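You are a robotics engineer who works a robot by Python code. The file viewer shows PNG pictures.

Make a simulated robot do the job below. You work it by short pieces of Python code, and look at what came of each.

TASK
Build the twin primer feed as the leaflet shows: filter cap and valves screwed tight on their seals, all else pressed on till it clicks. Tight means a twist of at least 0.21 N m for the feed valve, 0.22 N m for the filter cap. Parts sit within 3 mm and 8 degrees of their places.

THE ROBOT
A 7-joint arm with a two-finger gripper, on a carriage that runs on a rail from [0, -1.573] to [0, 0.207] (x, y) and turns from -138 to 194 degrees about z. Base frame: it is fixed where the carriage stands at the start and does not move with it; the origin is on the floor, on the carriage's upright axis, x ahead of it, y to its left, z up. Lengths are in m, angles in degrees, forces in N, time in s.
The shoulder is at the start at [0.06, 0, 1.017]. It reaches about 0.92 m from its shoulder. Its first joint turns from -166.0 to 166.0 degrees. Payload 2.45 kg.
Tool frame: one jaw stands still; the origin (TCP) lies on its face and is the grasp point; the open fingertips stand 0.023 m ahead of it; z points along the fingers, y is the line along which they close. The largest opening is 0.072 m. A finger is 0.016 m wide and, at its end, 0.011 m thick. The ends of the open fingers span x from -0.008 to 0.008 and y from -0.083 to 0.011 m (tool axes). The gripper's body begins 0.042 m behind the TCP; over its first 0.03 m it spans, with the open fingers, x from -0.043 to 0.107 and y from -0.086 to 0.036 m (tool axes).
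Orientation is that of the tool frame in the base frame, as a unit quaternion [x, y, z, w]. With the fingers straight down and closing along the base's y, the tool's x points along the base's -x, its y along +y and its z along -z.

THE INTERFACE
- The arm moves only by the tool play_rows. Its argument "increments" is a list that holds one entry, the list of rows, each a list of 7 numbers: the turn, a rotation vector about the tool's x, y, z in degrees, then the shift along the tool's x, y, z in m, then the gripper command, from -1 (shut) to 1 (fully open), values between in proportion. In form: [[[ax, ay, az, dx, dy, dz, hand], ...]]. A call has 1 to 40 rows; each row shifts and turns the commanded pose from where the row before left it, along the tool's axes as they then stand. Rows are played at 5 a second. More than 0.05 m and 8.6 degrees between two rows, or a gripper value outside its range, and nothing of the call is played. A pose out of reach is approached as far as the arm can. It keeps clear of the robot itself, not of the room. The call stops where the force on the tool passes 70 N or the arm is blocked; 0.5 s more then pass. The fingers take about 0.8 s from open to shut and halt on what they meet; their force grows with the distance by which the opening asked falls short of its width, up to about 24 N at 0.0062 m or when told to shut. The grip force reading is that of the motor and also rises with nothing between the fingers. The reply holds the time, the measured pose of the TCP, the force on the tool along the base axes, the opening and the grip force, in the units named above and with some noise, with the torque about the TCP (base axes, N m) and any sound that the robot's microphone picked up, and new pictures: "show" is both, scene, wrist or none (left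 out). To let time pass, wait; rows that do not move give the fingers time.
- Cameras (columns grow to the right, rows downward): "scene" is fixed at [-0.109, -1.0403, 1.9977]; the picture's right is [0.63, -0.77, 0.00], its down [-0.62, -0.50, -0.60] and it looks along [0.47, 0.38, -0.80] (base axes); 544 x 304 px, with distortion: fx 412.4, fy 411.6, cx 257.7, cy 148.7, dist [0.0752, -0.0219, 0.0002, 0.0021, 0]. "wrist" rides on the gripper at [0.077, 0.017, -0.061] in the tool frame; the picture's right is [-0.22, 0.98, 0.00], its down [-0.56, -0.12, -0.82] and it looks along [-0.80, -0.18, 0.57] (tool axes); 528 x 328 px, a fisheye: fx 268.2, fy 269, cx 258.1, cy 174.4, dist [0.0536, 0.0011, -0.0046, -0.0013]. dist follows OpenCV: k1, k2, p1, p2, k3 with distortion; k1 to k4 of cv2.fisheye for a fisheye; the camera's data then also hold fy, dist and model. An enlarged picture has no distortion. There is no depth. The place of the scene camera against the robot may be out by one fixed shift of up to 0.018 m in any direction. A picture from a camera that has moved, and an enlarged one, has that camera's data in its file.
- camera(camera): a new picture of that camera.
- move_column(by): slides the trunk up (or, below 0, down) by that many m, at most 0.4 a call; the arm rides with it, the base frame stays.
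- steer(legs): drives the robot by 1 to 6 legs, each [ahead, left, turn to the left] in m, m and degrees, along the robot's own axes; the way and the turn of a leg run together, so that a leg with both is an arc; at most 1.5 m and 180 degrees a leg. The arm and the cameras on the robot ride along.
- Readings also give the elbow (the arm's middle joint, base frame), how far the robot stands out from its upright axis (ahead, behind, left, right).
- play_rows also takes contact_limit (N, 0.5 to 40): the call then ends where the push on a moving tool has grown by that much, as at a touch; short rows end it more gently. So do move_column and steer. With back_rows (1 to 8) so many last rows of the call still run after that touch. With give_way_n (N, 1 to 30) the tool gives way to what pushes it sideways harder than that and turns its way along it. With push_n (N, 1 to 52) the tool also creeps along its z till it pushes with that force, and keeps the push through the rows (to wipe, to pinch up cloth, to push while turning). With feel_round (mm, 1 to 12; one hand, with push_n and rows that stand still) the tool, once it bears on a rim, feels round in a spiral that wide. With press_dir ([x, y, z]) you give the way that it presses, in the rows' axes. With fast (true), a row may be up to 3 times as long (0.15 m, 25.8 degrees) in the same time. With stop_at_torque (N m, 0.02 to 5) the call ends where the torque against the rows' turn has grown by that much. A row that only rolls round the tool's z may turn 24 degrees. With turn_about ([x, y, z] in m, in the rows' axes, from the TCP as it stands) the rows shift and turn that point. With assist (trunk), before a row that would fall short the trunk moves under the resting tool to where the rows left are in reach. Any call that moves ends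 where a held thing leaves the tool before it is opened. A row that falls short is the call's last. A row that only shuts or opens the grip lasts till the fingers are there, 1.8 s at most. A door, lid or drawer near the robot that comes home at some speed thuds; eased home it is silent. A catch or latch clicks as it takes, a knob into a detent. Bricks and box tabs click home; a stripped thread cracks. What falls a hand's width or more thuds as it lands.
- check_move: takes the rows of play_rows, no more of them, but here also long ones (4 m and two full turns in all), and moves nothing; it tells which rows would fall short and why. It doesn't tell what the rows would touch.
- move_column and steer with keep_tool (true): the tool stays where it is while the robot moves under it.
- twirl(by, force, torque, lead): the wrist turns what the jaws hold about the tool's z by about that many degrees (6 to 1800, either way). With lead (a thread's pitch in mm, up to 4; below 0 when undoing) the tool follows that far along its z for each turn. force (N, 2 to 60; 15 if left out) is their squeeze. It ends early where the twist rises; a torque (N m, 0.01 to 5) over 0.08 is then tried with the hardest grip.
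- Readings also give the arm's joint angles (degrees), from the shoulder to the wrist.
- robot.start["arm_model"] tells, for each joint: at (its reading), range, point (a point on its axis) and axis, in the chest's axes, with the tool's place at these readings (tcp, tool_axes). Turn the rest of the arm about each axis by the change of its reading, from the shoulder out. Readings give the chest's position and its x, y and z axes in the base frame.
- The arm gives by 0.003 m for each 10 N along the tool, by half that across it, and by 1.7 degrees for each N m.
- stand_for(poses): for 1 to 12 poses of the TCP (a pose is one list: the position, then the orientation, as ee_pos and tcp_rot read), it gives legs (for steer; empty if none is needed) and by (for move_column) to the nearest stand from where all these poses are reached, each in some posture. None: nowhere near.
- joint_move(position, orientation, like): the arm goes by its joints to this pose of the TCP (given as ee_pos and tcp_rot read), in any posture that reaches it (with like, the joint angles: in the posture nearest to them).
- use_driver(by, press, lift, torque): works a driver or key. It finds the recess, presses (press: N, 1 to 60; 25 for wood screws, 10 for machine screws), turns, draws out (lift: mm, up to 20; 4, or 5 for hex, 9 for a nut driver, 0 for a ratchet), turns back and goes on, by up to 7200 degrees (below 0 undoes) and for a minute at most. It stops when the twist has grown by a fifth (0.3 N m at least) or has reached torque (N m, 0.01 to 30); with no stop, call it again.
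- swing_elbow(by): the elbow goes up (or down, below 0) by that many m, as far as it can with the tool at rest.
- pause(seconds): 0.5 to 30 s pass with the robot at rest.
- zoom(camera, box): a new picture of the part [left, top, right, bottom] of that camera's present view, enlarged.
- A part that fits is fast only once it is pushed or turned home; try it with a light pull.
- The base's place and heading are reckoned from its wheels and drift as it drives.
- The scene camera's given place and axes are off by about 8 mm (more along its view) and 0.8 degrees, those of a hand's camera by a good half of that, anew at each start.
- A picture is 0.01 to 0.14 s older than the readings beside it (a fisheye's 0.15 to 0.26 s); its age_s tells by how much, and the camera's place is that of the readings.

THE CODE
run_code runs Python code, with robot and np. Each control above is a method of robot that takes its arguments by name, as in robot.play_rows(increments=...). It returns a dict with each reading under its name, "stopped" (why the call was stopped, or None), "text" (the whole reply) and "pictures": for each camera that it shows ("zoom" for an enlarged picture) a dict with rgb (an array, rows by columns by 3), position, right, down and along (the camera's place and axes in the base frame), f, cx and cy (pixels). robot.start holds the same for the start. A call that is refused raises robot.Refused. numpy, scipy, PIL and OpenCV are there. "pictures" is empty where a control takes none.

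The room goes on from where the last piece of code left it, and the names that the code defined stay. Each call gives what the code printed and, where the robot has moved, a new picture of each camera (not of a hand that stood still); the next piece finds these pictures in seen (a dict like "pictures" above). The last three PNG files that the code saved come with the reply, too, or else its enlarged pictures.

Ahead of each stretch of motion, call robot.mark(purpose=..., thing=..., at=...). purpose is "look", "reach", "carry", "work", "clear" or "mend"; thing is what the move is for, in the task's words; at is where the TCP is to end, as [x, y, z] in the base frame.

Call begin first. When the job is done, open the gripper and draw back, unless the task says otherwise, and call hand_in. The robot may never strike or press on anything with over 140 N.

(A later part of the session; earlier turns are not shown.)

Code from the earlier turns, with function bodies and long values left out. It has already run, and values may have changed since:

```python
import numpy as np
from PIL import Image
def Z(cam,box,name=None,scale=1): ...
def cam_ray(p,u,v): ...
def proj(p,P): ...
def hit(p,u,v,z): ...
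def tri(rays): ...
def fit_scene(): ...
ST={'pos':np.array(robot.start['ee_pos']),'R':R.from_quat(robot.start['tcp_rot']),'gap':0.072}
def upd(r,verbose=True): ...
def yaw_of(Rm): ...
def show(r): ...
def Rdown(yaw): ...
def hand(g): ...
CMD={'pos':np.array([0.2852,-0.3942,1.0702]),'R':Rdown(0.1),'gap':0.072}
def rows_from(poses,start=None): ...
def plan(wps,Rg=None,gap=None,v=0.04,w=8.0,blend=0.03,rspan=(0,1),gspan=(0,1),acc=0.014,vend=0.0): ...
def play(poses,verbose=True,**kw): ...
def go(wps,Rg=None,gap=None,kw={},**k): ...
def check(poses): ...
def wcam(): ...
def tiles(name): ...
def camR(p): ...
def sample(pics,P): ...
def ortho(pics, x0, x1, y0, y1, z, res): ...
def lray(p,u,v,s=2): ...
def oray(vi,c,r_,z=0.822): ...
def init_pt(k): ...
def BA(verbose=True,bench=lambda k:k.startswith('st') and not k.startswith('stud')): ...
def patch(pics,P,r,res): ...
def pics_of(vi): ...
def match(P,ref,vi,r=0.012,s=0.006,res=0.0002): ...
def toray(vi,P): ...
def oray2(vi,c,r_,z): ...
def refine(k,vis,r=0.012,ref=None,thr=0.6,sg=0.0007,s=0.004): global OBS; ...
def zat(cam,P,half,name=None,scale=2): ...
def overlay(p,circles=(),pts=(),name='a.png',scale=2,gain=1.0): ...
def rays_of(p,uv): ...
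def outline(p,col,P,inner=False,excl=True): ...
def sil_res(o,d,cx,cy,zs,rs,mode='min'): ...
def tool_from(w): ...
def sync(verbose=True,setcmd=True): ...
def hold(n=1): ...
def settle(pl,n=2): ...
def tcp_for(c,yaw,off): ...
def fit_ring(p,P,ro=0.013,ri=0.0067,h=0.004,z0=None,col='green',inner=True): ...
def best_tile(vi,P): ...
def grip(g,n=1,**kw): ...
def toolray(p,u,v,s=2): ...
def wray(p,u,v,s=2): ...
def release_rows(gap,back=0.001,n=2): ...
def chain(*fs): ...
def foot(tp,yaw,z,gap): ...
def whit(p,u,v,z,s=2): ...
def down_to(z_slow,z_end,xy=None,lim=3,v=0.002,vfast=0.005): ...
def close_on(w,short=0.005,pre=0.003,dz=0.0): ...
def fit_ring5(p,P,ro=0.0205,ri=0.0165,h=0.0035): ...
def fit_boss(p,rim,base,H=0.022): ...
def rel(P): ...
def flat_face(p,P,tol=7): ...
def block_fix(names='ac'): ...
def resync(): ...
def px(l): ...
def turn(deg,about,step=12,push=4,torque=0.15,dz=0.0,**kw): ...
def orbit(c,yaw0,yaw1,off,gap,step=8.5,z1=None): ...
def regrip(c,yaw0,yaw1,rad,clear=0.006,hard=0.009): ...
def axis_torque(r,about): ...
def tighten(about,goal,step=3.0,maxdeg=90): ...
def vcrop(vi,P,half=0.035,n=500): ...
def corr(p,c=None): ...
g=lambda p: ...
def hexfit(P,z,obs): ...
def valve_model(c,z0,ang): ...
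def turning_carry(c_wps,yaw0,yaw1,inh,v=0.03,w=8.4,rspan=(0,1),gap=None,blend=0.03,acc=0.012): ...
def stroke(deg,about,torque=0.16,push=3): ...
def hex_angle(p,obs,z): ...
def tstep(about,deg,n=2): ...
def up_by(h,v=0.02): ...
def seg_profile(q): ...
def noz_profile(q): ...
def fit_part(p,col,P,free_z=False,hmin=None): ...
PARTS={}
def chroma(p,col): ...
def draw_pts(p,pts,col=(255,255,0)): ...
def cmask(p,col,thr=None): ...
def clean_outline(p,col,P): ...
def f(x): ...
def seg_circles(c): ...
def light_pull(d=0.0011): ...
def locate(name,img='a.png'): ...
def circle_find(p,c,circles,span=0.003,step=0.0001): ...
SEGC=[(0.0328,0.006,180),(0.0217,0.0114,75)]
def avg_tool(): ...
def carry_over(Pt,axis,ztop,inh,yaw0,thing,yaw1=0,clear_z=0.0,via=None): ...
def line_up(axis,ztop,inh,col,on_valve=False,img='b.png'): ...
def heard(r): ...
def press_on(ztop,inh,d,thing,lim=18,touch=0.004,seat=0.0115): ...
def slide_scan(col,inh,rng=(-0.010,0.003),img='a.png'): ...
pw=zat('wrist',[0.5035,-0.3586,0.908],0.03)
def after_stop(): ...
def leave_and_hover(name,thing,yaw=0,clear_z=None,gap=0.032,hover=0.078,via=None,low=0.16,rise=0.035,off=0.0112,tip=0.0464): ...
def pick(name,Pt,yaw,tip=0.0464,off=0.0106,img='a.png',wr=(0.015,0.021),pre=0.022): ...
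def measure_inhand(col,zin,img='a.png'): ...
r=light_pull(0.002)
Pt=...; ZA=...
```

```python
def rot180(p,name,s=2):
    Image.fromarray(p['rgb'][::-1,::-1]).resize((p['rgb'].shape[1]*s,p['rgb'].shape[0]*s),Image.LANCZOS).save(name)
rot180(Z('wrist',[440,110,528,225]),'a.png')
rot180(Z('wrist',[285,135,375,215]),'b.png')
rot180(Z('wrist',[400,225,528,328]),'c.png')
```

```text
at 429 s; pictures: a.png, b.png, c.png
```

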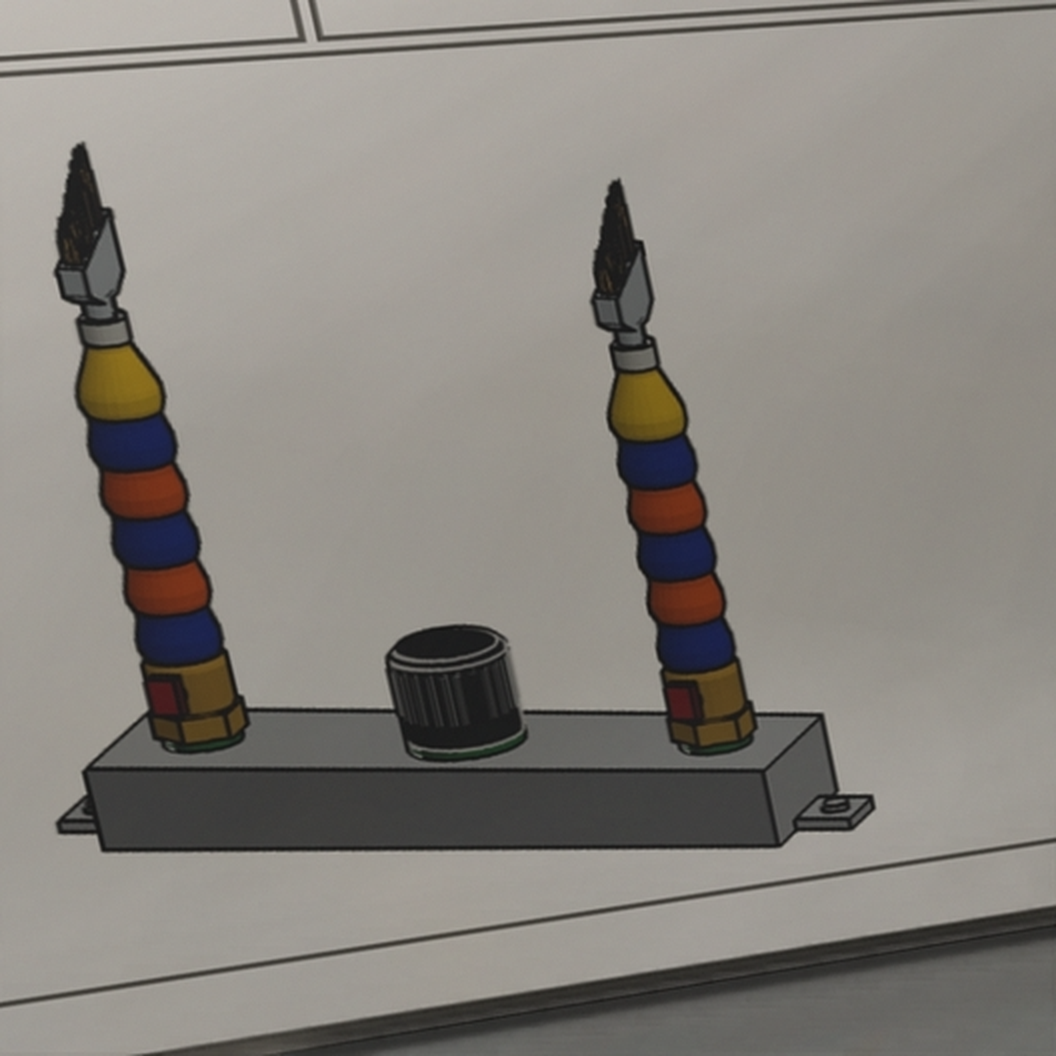

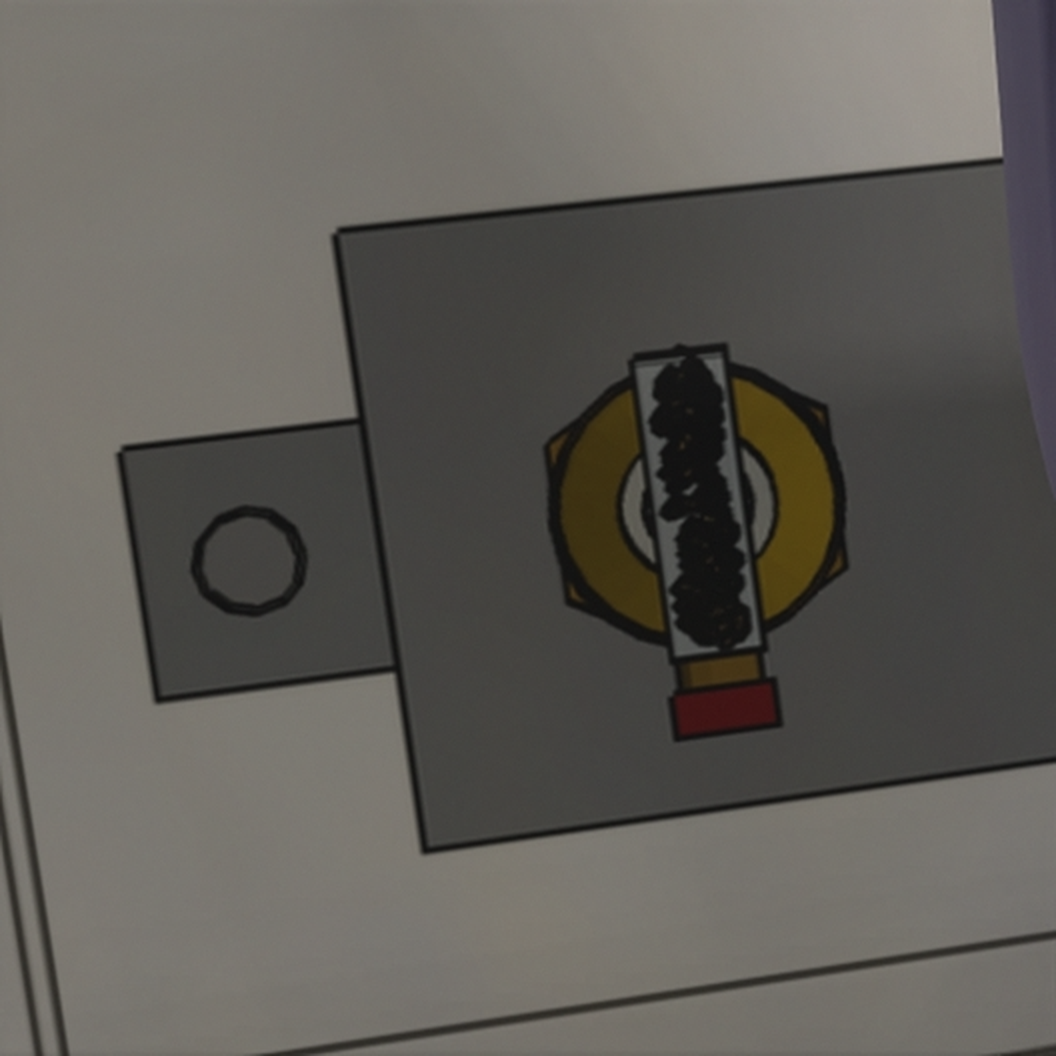

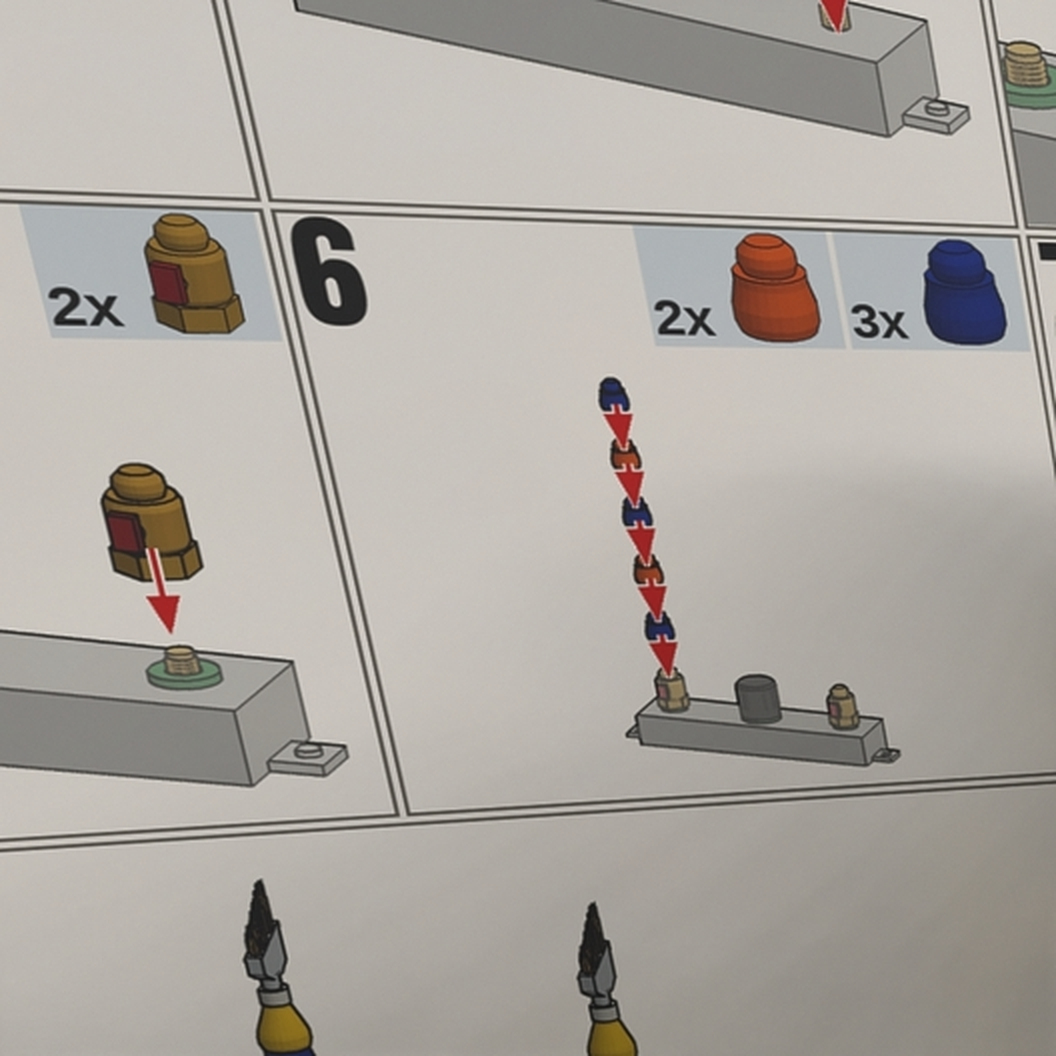

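```python
inh=pick('blue2',Pt,0)
```

```text
t430.2 [ 0.6325 -0.6146  0.8473] yaw -0.1 tilt(0.34,0.11) F [0.0, -0.6, 0.2] T [-0.04, -0.03, 0.01] gap 0.0318 gf 0.1 J [14.0, 52.1, -3.2, 84.9, -9.2, 50.0, -31.7] | stop: None ["joints allow a turn about the tool's z of: [300.0, -170.0]"]
t431.6 [ 0.6325 -0.6146  0.8473] yaw -0.1 tilt(0.34,0.11) F [-0.4, -0.1, -0.2] T [0.02, 0.05, -0.02] gap 0.0172 gf 24.3 J [14.0, 52.1, -3.2, 84.9, -9.2, 50.0, -31.7] | stop: None ['mean force: [-0.02, -0.04, 0.24]', "joints allow a turn about the tool's z of: [300.0, -170.0]"]
in hand [-0.0005 -0.0085  0.0471] score 2.03
at 432 s; pictures: scene, wrist, a.png
```

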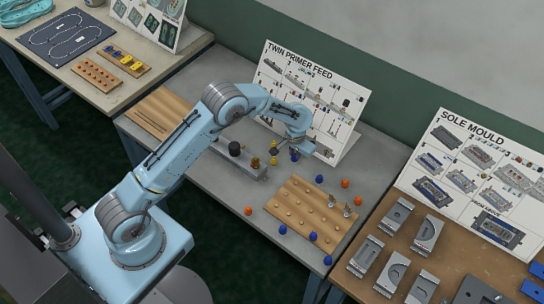

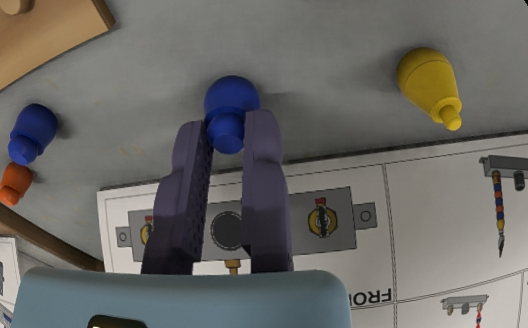

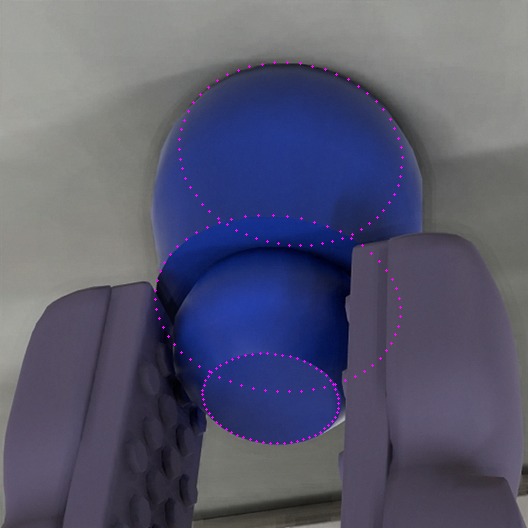

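```python
def carry_over(Pt,axis,ztop,inh,yaw0,thing,yaw1=0,clear_z=0.0,via=None,hov=0.031,lift=0.13):
    zc=max(ztop+hov+0.010,clear_z)
    robot.mark(purpose='carry',thing=thing,at=tcp_for([*axis,ztop-0.0115+inh[2]],yaw1,-inh[1]).tolist())
    pl=settle(turning_carry([[*Pt[:2],min(zc,Pt[2]+lift)]]+(via or [])+[[*axis,zc],[*axis,ztop+hov]],yaw0,yaw1,inh,v=0.04,rspan=(0.15,0.85),blend=0.03),3)
    r=play(pl,verbose=False);show(r);assert not r['stopped'];sync(False,False)
AX=np.array([0.5032,-0.3578])
carry_over(Pt,AX,ZA,inh,0,'blue segment')
d,inh=line_up(AX,ZA,inh,'blue')
```

```text
t435.1 [ 0.5033 -0.3501  1.006 ] yaw 0.0 tilt(0.34,0.11) F [0.2, 1.1, 0.3] T [-0.04, 0.02, 0.04] gap 0.0172 gf 23.6 J [-14.6, 22.3, -2.1, 110.5, -13.4, 54.8, -2.4] | stop: None ['mean force: [0.3, 0.0, -0.27]', "joints allow a turn about the tool's z of: [300.0, -210.0]"]
in hand [-0.0005 -0.0084  0.0471] score 1.88
ball (true frame) [ 0.5029 -0.3573  0.8945] score 1.99 move mm [-0.8  0.4] by readings [-0.5 -0.1]
at 435 s; pictures: scene, wrist, b.png
```

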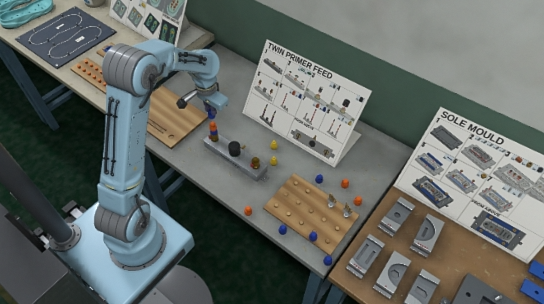

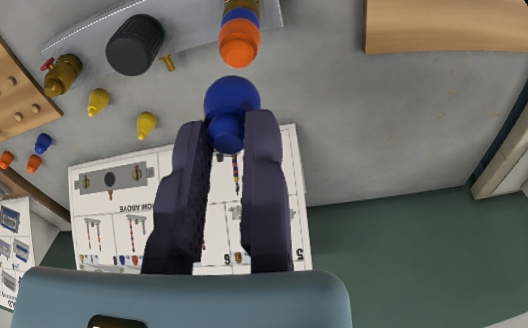

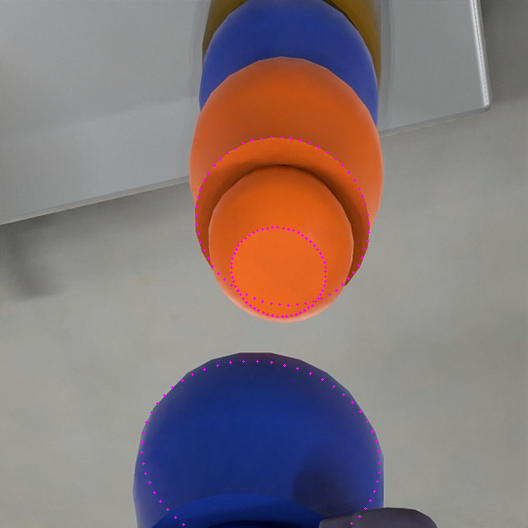

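```python
def press_on(ztop,inh,d,thing,lim=28,touch=0.0035,seat=0.0115,push=0.0454,high=-0.0005):
    xy=CMD['pos'][:2]+d;off=CMD['pos'][2]-avg_tool()[2];zs=ztop-seat+push
    robot.mark(purpose='work',thing=thing,at=[*xy,zs])
    zc=ztop-touch+inh[2]+off
    r=go([[*xy,zc+0.016],[*xy,zc+0.006]],v=0.008,acc=0.004,vend=0.5,blend=0.005,kw=dict(verbose=False));assert not r['stopped']
    r=play(plan([[*xy,zc-0.003]],v=0.002,acc=0.002,vend=1),contact_limit=5)
    if r['stopped']: after_stop()
    b=r['ee_pos'][2]-inh[2]-ztop;print('bottom is %.1f mm from the ball top'%(b*1000))
    if b>high and r['stopped']: print('touched too high');return None
    r=play(plan([[*xy,zs-0.013]],v=0.002,acc=0.002,vend=1),contact_limit=lim,verbose=False);show(r)
    if r['stopped']: after_stop()
    print('pressed: TCP is %.1f mm from its seated height'%((r['ee_pos'][2]-zs)*1000),heard(r));return r
def pull_check(h=0.005):
    p=CMD['pos'].copy();z0=ST['pos'][2]
    r=play([(p+[0,0,h*0.55],CMD['R'],CMD['gap'])]+[(p+[0,0,h],CMD['R'],CMD['gap'])]*3,verbose=False)
    print('pull',r.get('mean force'),'rose mm %.1f'%((r['ee_pos'][2]-z0)*1000),heard(r),r['stopped'],'cmd-ee z mm %.1f'%((CMD['pos'][2]-r['ee_pos'][2])*1000));return r
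r=press_on(ZA,inh,d,'blue segment')
if r and heard(r): r=pull_check()
```

```text
t438.2 [ 0.5014 -0.3501  0.9707] yaw 0.0 tilt(0.34,0.11) F [0.9, 0.3, -0.3] T [-0.03, 0.01, 0.01] gap 0.0172 gf 23.7 J [-14.5, 25.4, -1.9, 113.0, -11.3, 48.1, -0.5] | stop: stopped in row 5: the force on the tool changed by as much as was asked; the commanded pose now lies on the row's line, as far along as the tool got ["joints allow a turn about the tool's z of: [300.0, -210.0]", "stopped in row 5: the force on the tool changed by as much as was asked; the commanded pose now lies on the row's line, as far along as the tool got"]
bottom is -3.7 mm from the ball top
t441.4 [ 0.5027 -0.349   0.9598] yaw -0.2 tilt(0.34,-0.34) F [-0.4, -0.2, 2.2] T [-0.02, -0.05, 0.0] gap 0.0172 gf 24.1 J [-14.8, 26.5, -2.2, 113.5, -11.1, 46.1, 0.6] | stop: stopped in row 12: the force on the tool changed by as much as was asked; the commanded pose now lies on the row's line, as far along as the tool got ["joints allow a turn about the tool's z of: [300.0, -210.0]", 'heard: snap', "stopped in row 12: the force on the tool changed by as much as was asked; the commanded pose now lies on the row's line, as far along as the tool got"]
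pressed: TCP is -1.4 mm from its seated height ['heard: snap']
pull [-0.15, 0.05, -10.79] rose mm 0.8 [] None cmd-ee z mm 3.3
at 442 s; pictures: scene, wrist
```

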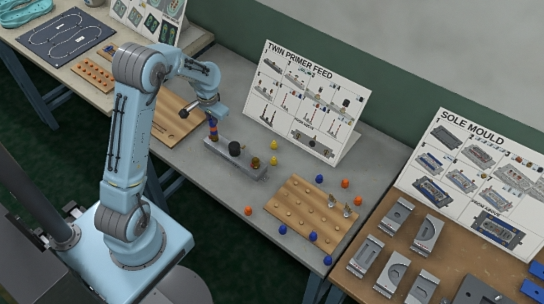

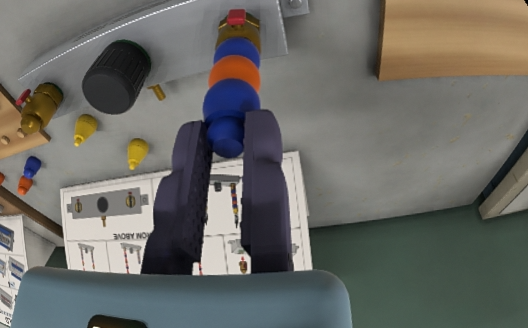

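```python
ZA+=0.0213
leave_and_hover('or2','orange segment',yaw=0,low=0.15)
Pt,e=locate('or2')
ps=zat('scene',[0.5035,-0.3586,0.905],0.045)
overlay(ps,[(0.5035,-0.3586,0.873,0.0116),(0.5035,-0.3586,ZA,0.006),(0.5035,-0.3586,ZA-0.0111,0.0116)],name='b.png',scale=2,gain=1.5);
```

```text
t447.0 [ 0.361  -0.6184  0.8785] yaw -0.3 tilt(0.12,0.23) F [0.4, 0.8, 1.3] T [-0.02, -0.01, -0.01] gap 0.0321 gf 0.0 J [25.7, 27.3, -4.1, 137.2, 3.0, 18.2, -40.8] | stop: None ['mean force: [0.2, -0.04, -0.31]', "joints allow a turn about the tool's z of: [350.0, -200.0]"]
tool [ 0.3619 -0.6171  0.8785] minus cmd mm [-0.25  1.19  0.47] rot err [ 0.05 -0.21 -0.26] yaw -0.26
or2 at [ 0.3634 -0.6288  0.8   ] vs scene mm [1.2 0.7] res 0.00009 250
at 447 s; pictures: scene, wrist, a.png, b.png
```

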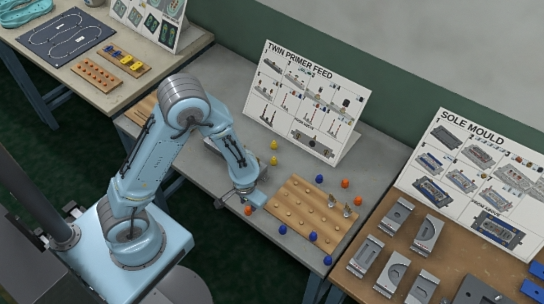

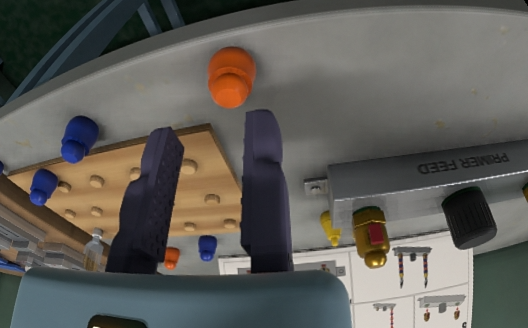

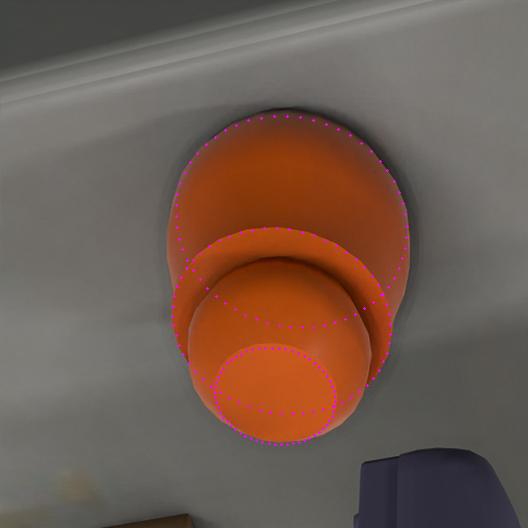

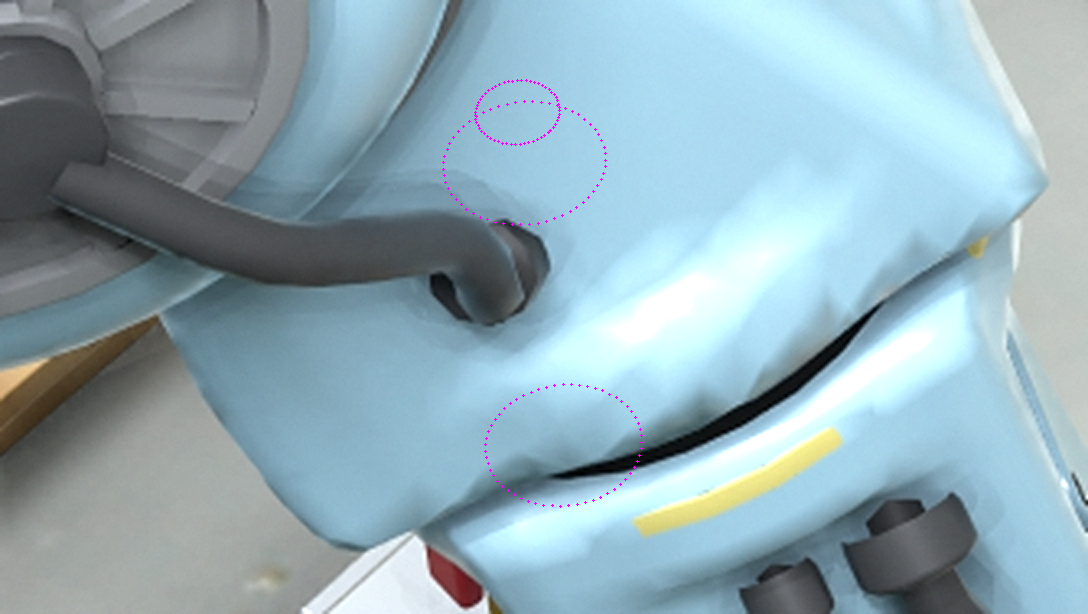

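```python
inh=pick('or2',Pt,0,tip=0.0461)
carry_over(Pt,AX,ZA,inh,0,'orange segment',hov=0.026,lift=0.16)
d,inh=line_up(AX,ZA,inh,'orange')
ps=zat('scene',[0.5035,-0.3586,0.925],0.06)
overlay(ps,[(0.5035,-0.3586,0.873,0.0116),(0.5035,-0.3586,ZA,0.006),(0.5035,-0.3586,ZA-0.0111,0.0116)],name='c.png',scale=2,gain=1.5);
```

```text
t448.3 [ 0.3631 -0.6185  0.8454] yaw -0.3 tilt(0.00,0.23) F [0.1, 0.3, -0.4] T [-0.02, 0.0, -0.01] gap 0.0321 gf 0.0 J [27.0, 32.7, -2.3, 137.3, 5.3, 11.8, -39.7] | stop: None ["joints allow a turn about the tool's z of: [350.0, -200.0]"]
t449.7 [ 0.3637 -0.6189  0.8468] yaw -0.3 tilt(0.00,0.23) F [-0.7, -0.2, 0.2] T [0.0, -0.02, 0.02] gap 0.0172 gf 24.1 J [27.0, 32.7, -2.4, 137.1, 5.2, 12.0, -39.7] | stop: None ['mean force: [-0.02, -0.05, 0.4]', "joints allow a turn about the tool's z of: [350.0, -200.0]"]
in hand [ 0.001  -0.0084  0.0463] score 1.89
t453.2 [ 0.5031 -0.3496  1.0209] yaw -0.3 tilt(0.00,0.23) F [-1.2, 0.4, -0.9] T [0.0, 0.01, 0.01] gap 0.0172 gf 23.6 J [-10.0, 21.3, 3.5, 109.2, -16.9, 57.8, -0.8] | stop: None ['mean force: [0.05, 0.18, -0.05]', "joints allow a turn about the tool's z of: [300.0, -200.0]"]
in hand [ 0.0009 -0.0084  0.0463] score 1.86
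ball (true frame) [ 0.5025 -0.3578  0.9158] score 1.82 move mm [-0.1 -0.1] by readings [ 0.6 -0.1]
at 453 s; pictures: scene, wrist, a.png, b.png, c.png
```

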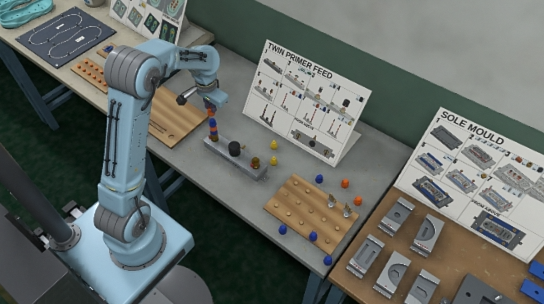

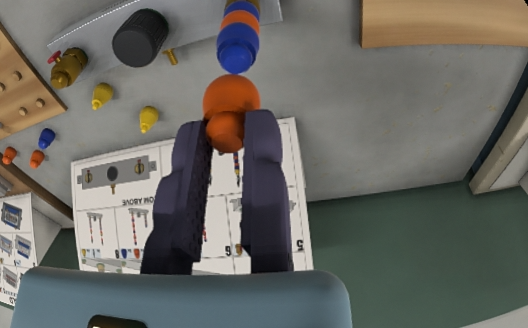

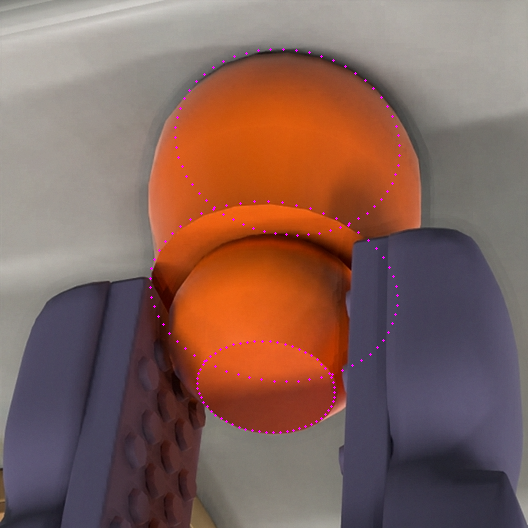

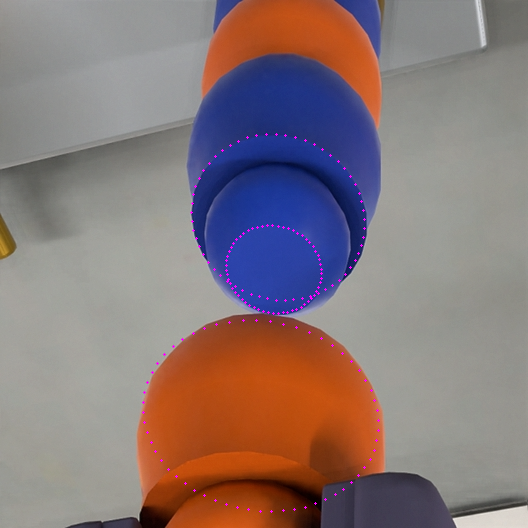

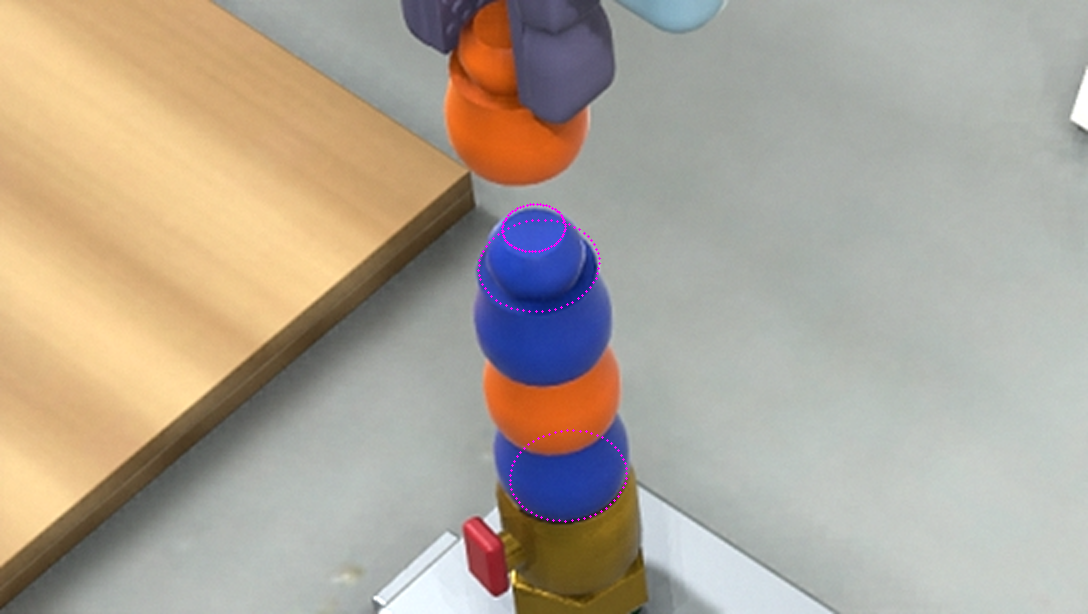

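```python
ZA=0.9478
r=press_on(ZA,inh,d,'orange segment')
if r and heard(r): r=pull_check(0.0038)
```

```text
t456.1 [ 0.5032 -0.3496  0.9904] yaw -0.3 tilt(0.12,0.23) F [-1.1, 0.0, -0.3] T [0.02, -0.01, 0.03] gap 0.0172 gf 24.0 J [-10.1, 23.9, 3.4, 111.3, -15.4, 52.2, 1.0] | stop: stopped in row 5: the force on the tool changed by as much as was asked; the commanded pose now lies on the row's line, as far along as the tool got ["joints allow a turn about the tool's z of: [300.0, -210.0]", "stopped in row 5: the force on the tool changed by as much as was asked; the commanded pose now lies on the row's line, as far along as the tool got"]
bottom is -3.7 mm from the ball top
t458.6 [ 0.5038 -0.3499  0.9801] yaw -0.3 tilt(0.46,-0.00) F [-0.4, 1.4, 26.6] T [-0.21, 0.09, -0.06] gap 0.0172 gf 23.8 J [-10.5, 24.9, 3.1, 111.9, -15.2, 50.0, 2.2] | stop: None ["joints allow a turn about the tool's z of: [300.0, -210.0]", 'heard: snap']
pressed: TCP is -1.6 mm from its seated height ['heard: snap']
pull [-0.33, -1.06, 16.62] rose mm -0.1 [] None cmd-ee z mm -7.5
at 460 s; pictures: scene, wrist
```

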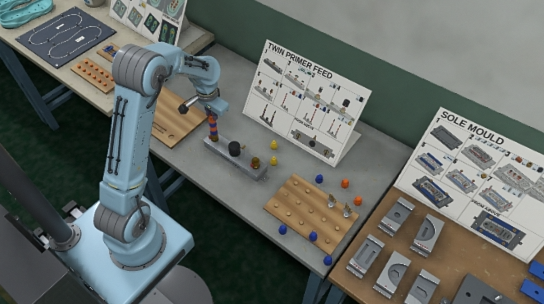

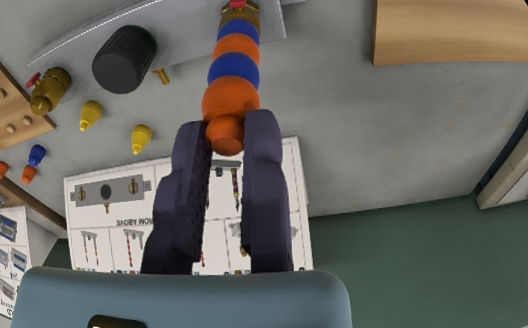

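```python
def pull_check(h=0.0027):
    p=CMD['pos'].copy();z0=ST['pos'][2];H=z0+h-p[2];n=int(np.ceil(H/0.005))
    r=play([(p+[0,0,H*(k+1)/n],CMD['R'],CMD['gap']) for k in range(n)]+[(p+[0,0,H],CMD['R'],CMD['gap'])]*3,verbose=False)
    print('pull',r.get('mean force'),'rose mm %.1f'%((r['ee_pos'][2]-z0)*1000),heard(r),r['stopped'],'cmd-ee z mm %.1f'%((CMD['pos'][2]-r['ee_pos'][2])*1000));return r
r=pull_check()
if r['mean force'][2]<-2.5:
    ZA+=0.0208
    leave_and_hover('blue3','blue segment',yaw=0,low=0.15)
    Pt,e=locate('blue3')
```

```text
pull [-0.37, -0.34, -7.74] rose mm 1.6 [] None cmd-ee z mm 1.1
t466.5 [ 0.3782 -0.7472  0.8782] yaw -0.2 tilt(0.00,0.34) F [-0.9, -0.4, -0.1] T [-0.02, -0.03, 0.01] gap 0.0323 gf 0.1 J [40.8, 33.8, -2.9, 120.3, -3.7, 30.3, -54.1] | stop: None ['mean force: [0.24, 0.15, -0.12]', "joints allow a turn about the tool's z of: [350.0, -170.0]"]
tool [ 0.3785 -0.746   0.8792] minus cmd mm [-0.83  0.29  1.21] rot err [ 0.2  -0.05 -0.33] yaw -0.33
blue3 at [ 0.3809 -0.7569  0.8   ] vs scene mm [1.6 0.6] res 0.00009 285
at 467 s; pictures: scene, wrist, a.png
```

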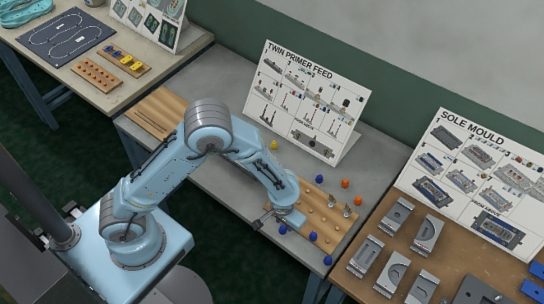

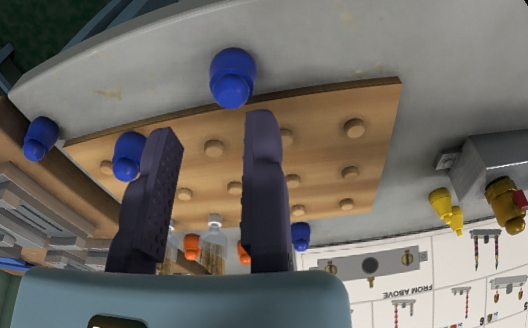

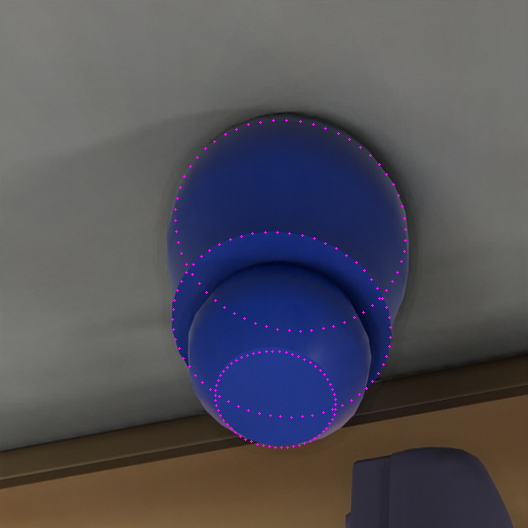

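```python
BV=[]
def bview(pts=((0.555,-0.83,0.835),(0.555,-0.885,0.835)),half=0.045):
    out=[]
    for P in pts:
        try: p=zat('wrist',P,half);p['shift']=(ST['tp']-ST['pos'])/2;out.append(p)
        except Exception as ex: out.append(None)
    BV.append(out);return out
o=bview();Image.fromarray(np.hstack([p['rgb'][::-1,::-1] for p in o if p is not None])).save('c.png')
inh=pick('blue3',Pt,0,tip=0.0463)
carry_over(Pt,AX,ZA,inh,0,'blue segment',hov=0.027,lift=0.17)
d,inh=line_up(AX,ZA,inh,'blue')
```

```text
t468.0 [ 0.3804 -0.7466  0.8466] yaw -0.2 tilt(0.00,0.34) F [-0.2, 0.9, -0.8] T [0.02, -0.01, -0.01] gap 0.0323 gf 0.0 J [41.1, 38.1, -2.3, 120.2, -2.2, 25.4, -52.9] | stop: None ["joints allow a turn about the tool's z of: [350.0, -170.0]"]
t469.3 [ 0.3805 -0.7467  0.8465] yaw -0.2 tilt(0.00,0.23) F [-0.1, 0.4, -0.4] T [-0.02, -0.03, -0.02] gap 0.0167 gf 24.0 J [41.1, 38.1, -2.3, 120.3, -2.2, 25.4, -52.9] | stop: None ['mean force: [0.16, -0.03, -0.06]', "joints allow a turn about the tool's z of: [350.0, -170.0]"]
in hand [ 0.0001 -0.0084  0.0468] score 1.86
t473.6 [ 0.5041 -0.3504  1.0422] yaw -0.2 tilt(0.00,0.34) F [-0.5, 0.4, -0.7] T [-0.04, 0.0, -0.02] gap 0.0167 gf 24.3 J [-5.9, 19.9, 8.8, 107.2, -20.2, 62.2, -0.1] | stop: None ['mean force: [0.35, -0.05, -0.01]', "joints allow a turn about the tool's z of: [300.0, -200.0]"]
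in hand [ 0.     -0.0083  0.0469] score 1.97
ball (true frame) [ 0.5043 -0.3587  0.9358] score 1.86 move mm [ 0.5 -1.1] by readings [-0.6 -0.2]
at 474 s; pictures: scene, wrist, c.png, a.png, b.png
```

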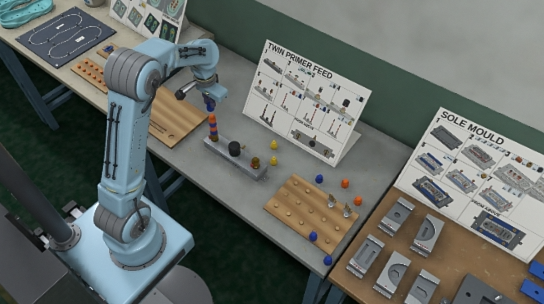

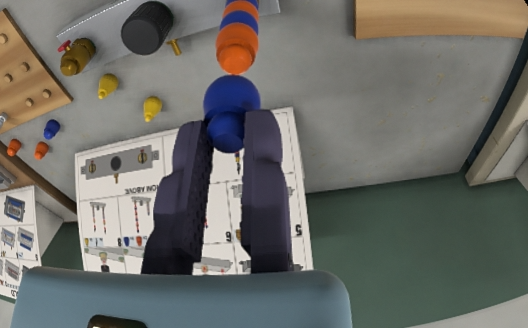

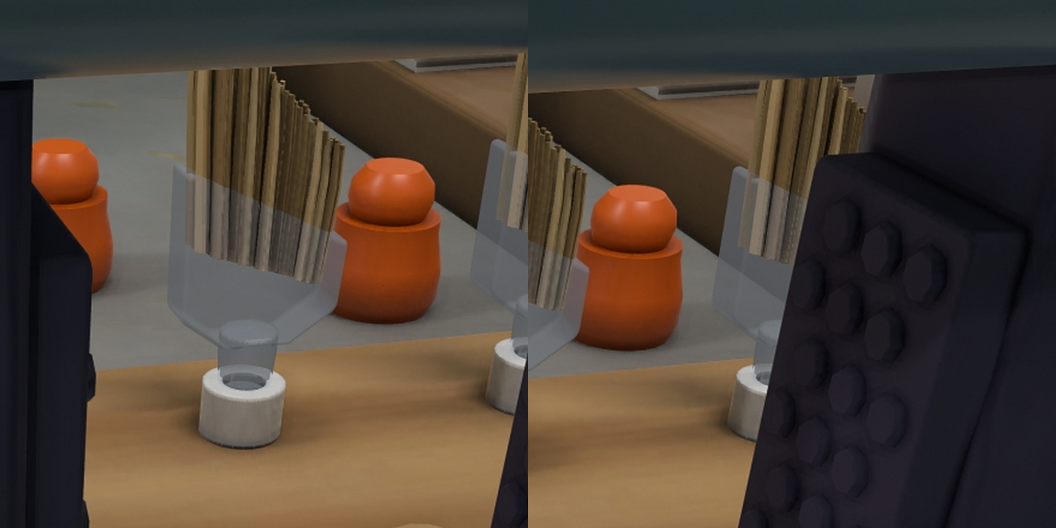

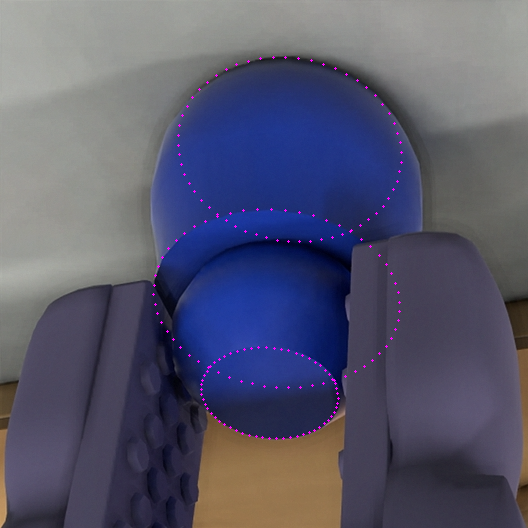

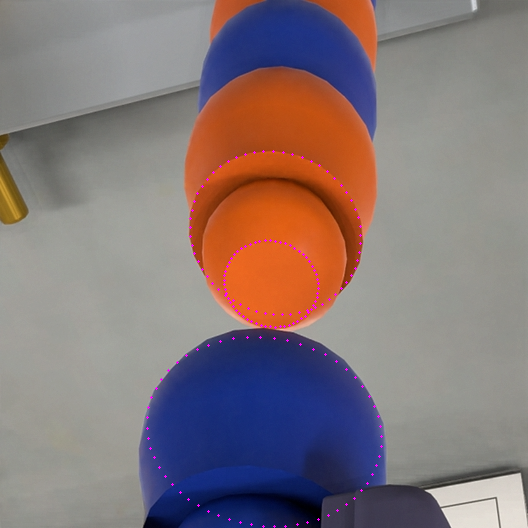

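```python
r=press_on(ZA,inh,d*np.array([0.3,0.8]),'blue segment',push=0.0445)
if r and heard(r):
    r=pull_check(0.0024)
    if r['mean force'][2]<-2.5:
        ZA+=0.0208
        leave_and_hover('blue6','blue segment',yaw=0,low=0.17)
        Pt,e=locate('blue6')
        o=bview()
        ps=zat('scene',[0.5035,-0.3586,0.935],0.07)
        overlay(ps,[(0.5035,-0.3586,0.873,0.0116),(0.5035,-0.3586,ZA,0.006),(0.5035,-0.3586,ZA-0.0111,0.0116)],name='c.png',scale=2,gain=1.5)
        Image.fromarray(np.hstack([p['rgb'] for p in o if p is not None])).save('b.png')
```

```text
t476.1 [ 0.5035 -0.3506  1.0121] yaw -0.3 tilt(0.12,0.23) F [-0.2, -0.5, 4.1] T [-0.06, 0.0, 0.01] gap 0.0167 gf 23.9 J [-6.1, 22.1, 8.5, 109.9, -19.0, 56.2, 2.1] | stop: None ["joints allow a turn about the tool's z of: [300.0, -210.0]"]
bottom is -3.4 mm from the ball top
t478.7 [ 0.5041 -0.3507  1.0013] yaw -0.3 tilt(0.34,0.11) F [-0.3, 0.6, 28.5] T [-0.19, 0.03, 0.0] gap 0.0167 gf 23.9 J [-6.3, 23.1, 8.2, 110.7, -18.7, 53.7, 3.2] | stop: None ["joints allow a turn about the tool's z of: [300.0, -210.0]", 'heard: snap']
pressed: TCP is -0.3 mm from its seated height ['heard: snap']
pull [-0.01, 0.12, -8.66] rose mm 0.8 [] None cmd-ee z mm 1.6
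t485.9 [ 0.609  -0.7332  0.8791] yaw -0.2 tilt(0.11,-0.00) F [-0.5, 0.4, -0.1] T [-0.01, -0.02, 0.01] gap 0.032 gf 0.1 J [28.8, 51.8, 2.7, 78.2, -18.3, 58.4, -40.6] | stop: None ['mean force: [0.11, -0.2, -0.15]', "joints allow a turn about the tool's z of: [310.0, -150.0]"]
tool [ 0.6088 -0.7334  0.88  ] minus cmd mm [-1.45 -1.71  1.95] rot err [-0.14 -0.08 -0.26] yaw -0.26
blue6 at [ 0.6114 -0.7417  0.8   ] vs scene mm [1.2 1.2] res 0.00007 285
at 486 s; pictures: scene, wrist, a.png, c.png, b.png
```

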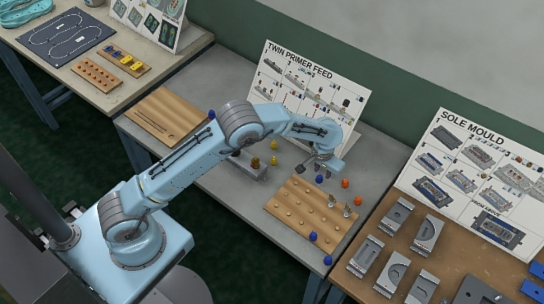

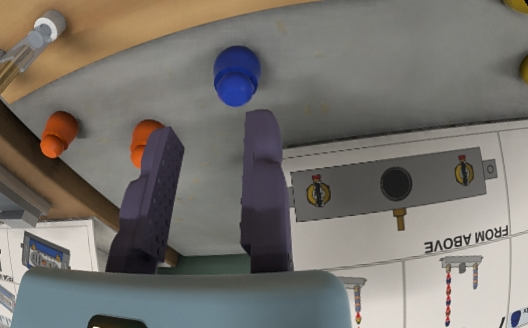

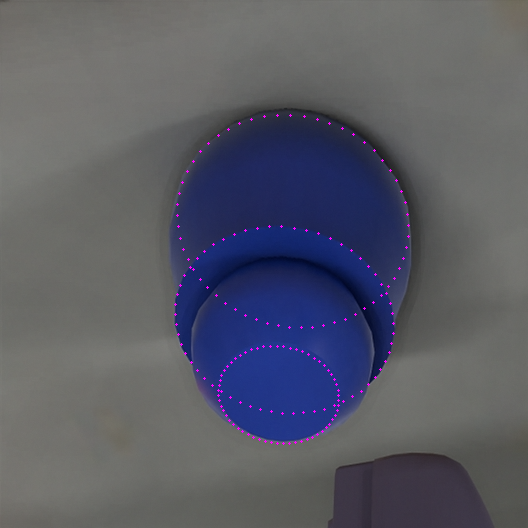

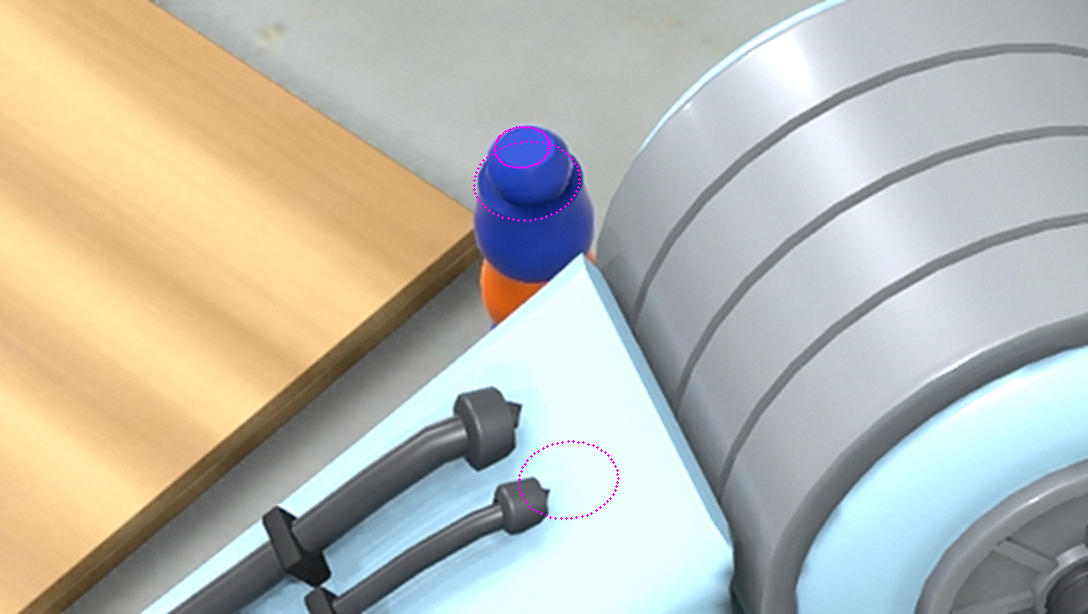

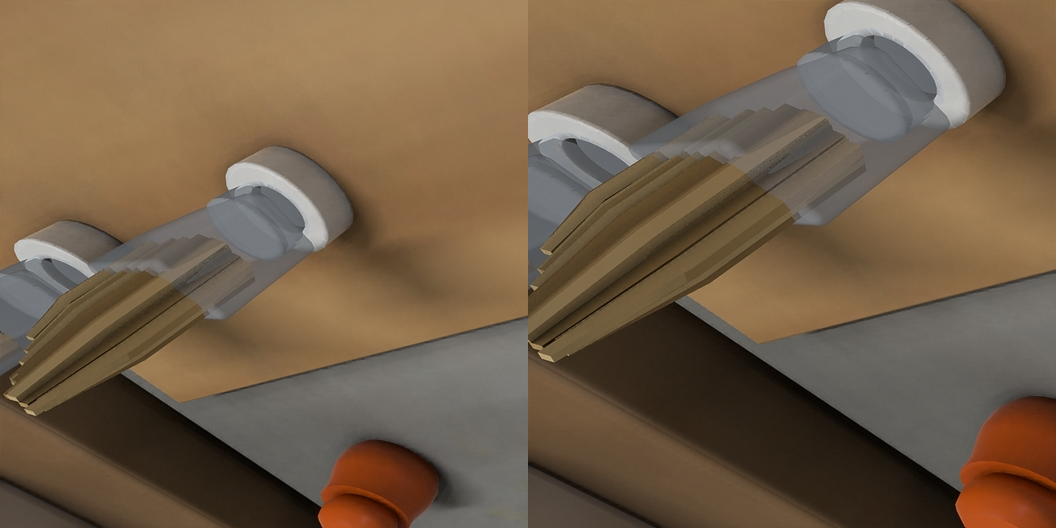

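```python
v1,v2=BV[0][0],BV[1][0];print(v1['rgb'].shape,v2['rgb'].shape)
def r1(u,v,p=v1): 
    H,W=p['rgb'].shape[:2];o,dd=wray(p,W-1-u,H-1-v,1);return o-p['shift'],dd
def r2(u,v,p=v2):
    o,dd=wray(p,u,v,1);return o-p['shift'],dd
print('collar top',tri([r1(243,381),r2(277,207)]))
print('body high corner',tri([r1(177,166),r2(213,318)]))
ps=zat('scene',[0.555,-0.855,0.84],0.055,'a.png',2)
o,dd=r2(30,413)
for x in (0.552,0.555,0.558): print(o+dd*(x-o[0])/dd[0])
```

```text
(528, 528, 3) (528, 528, 3)
collar top (array([ 0.5469, -0.828 ,  0.8186]), [np.float64(7.003192594443748e-05), np.float64(7.003192594438568e-05)])
body high corner (array([ 0.5512, -0.8146,  0.8574]), [np.float64(0.0007419431532866252), np.float64(0.0007419431532865129)])
[ 0.552  -0.8368  0.8741]
[ 0.555  -0.8557  0.8645]
[ 0.558  -0.8747  0.8549]
at 486 s; pictures: a.png
```

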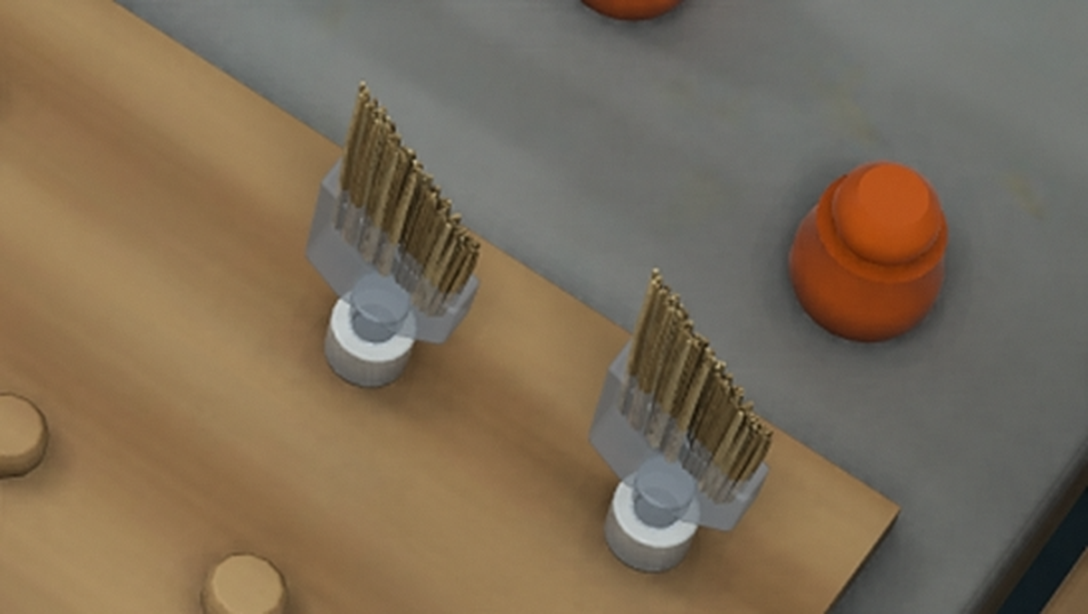

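```python
sB=ps
def rs(u,v): return wray(sB,u,v,2)
print('tip1',tri([rs(362,85),r2(30,413)]))
print('collar top1',tri([rs(371,326),r1(243,381),r2(277,207)]))
o,dd=rs(362,85);t=tri([rs(362,85),r2(30,413)])[0]
print('tip2',whit(sB,655,271,t[2]),'collar2',whit(sB,652,510,0.8186))
for zb in (0.806,0.808,0.810):
    overlay(v1,[(0.5469+v1['shift'][0],-0.828+v1['shift'][1],z+v1['shift'][2],0.0075) for z in (zb,0.8186)],name='z%d.png'%int(zb*1000),scale=1)
im=np.hstack([np.array(Image.open('z%d.png'%k))[::-1,::-1][330:480,170:320] for k in (806,808,810)])
Image.fromarray(im).resize((1350,450),Image.LANCZOS).save('a.png')
import os
for k in (806,808,810): os.remove('z%d.png'%k)
```

```text
tip1 (array([ 0.5479, -0.8154,  0.8844]), [np.float64(0.0008461866997812831), np.float64(0.0008461866997811844)])
collar top1 (array([ 0.5465, -0.8286,  0.818 ]), [np.float64(0.0012487138453031997), np.float64(0.0008982802034578432), np.float64(0.00048867491652258)])
tip2 [ 0.5469 -0.8734  0.8844] collar2 [ 0.5446 -0.8871  0.8186]
at 486 s; pictures: a.png
```

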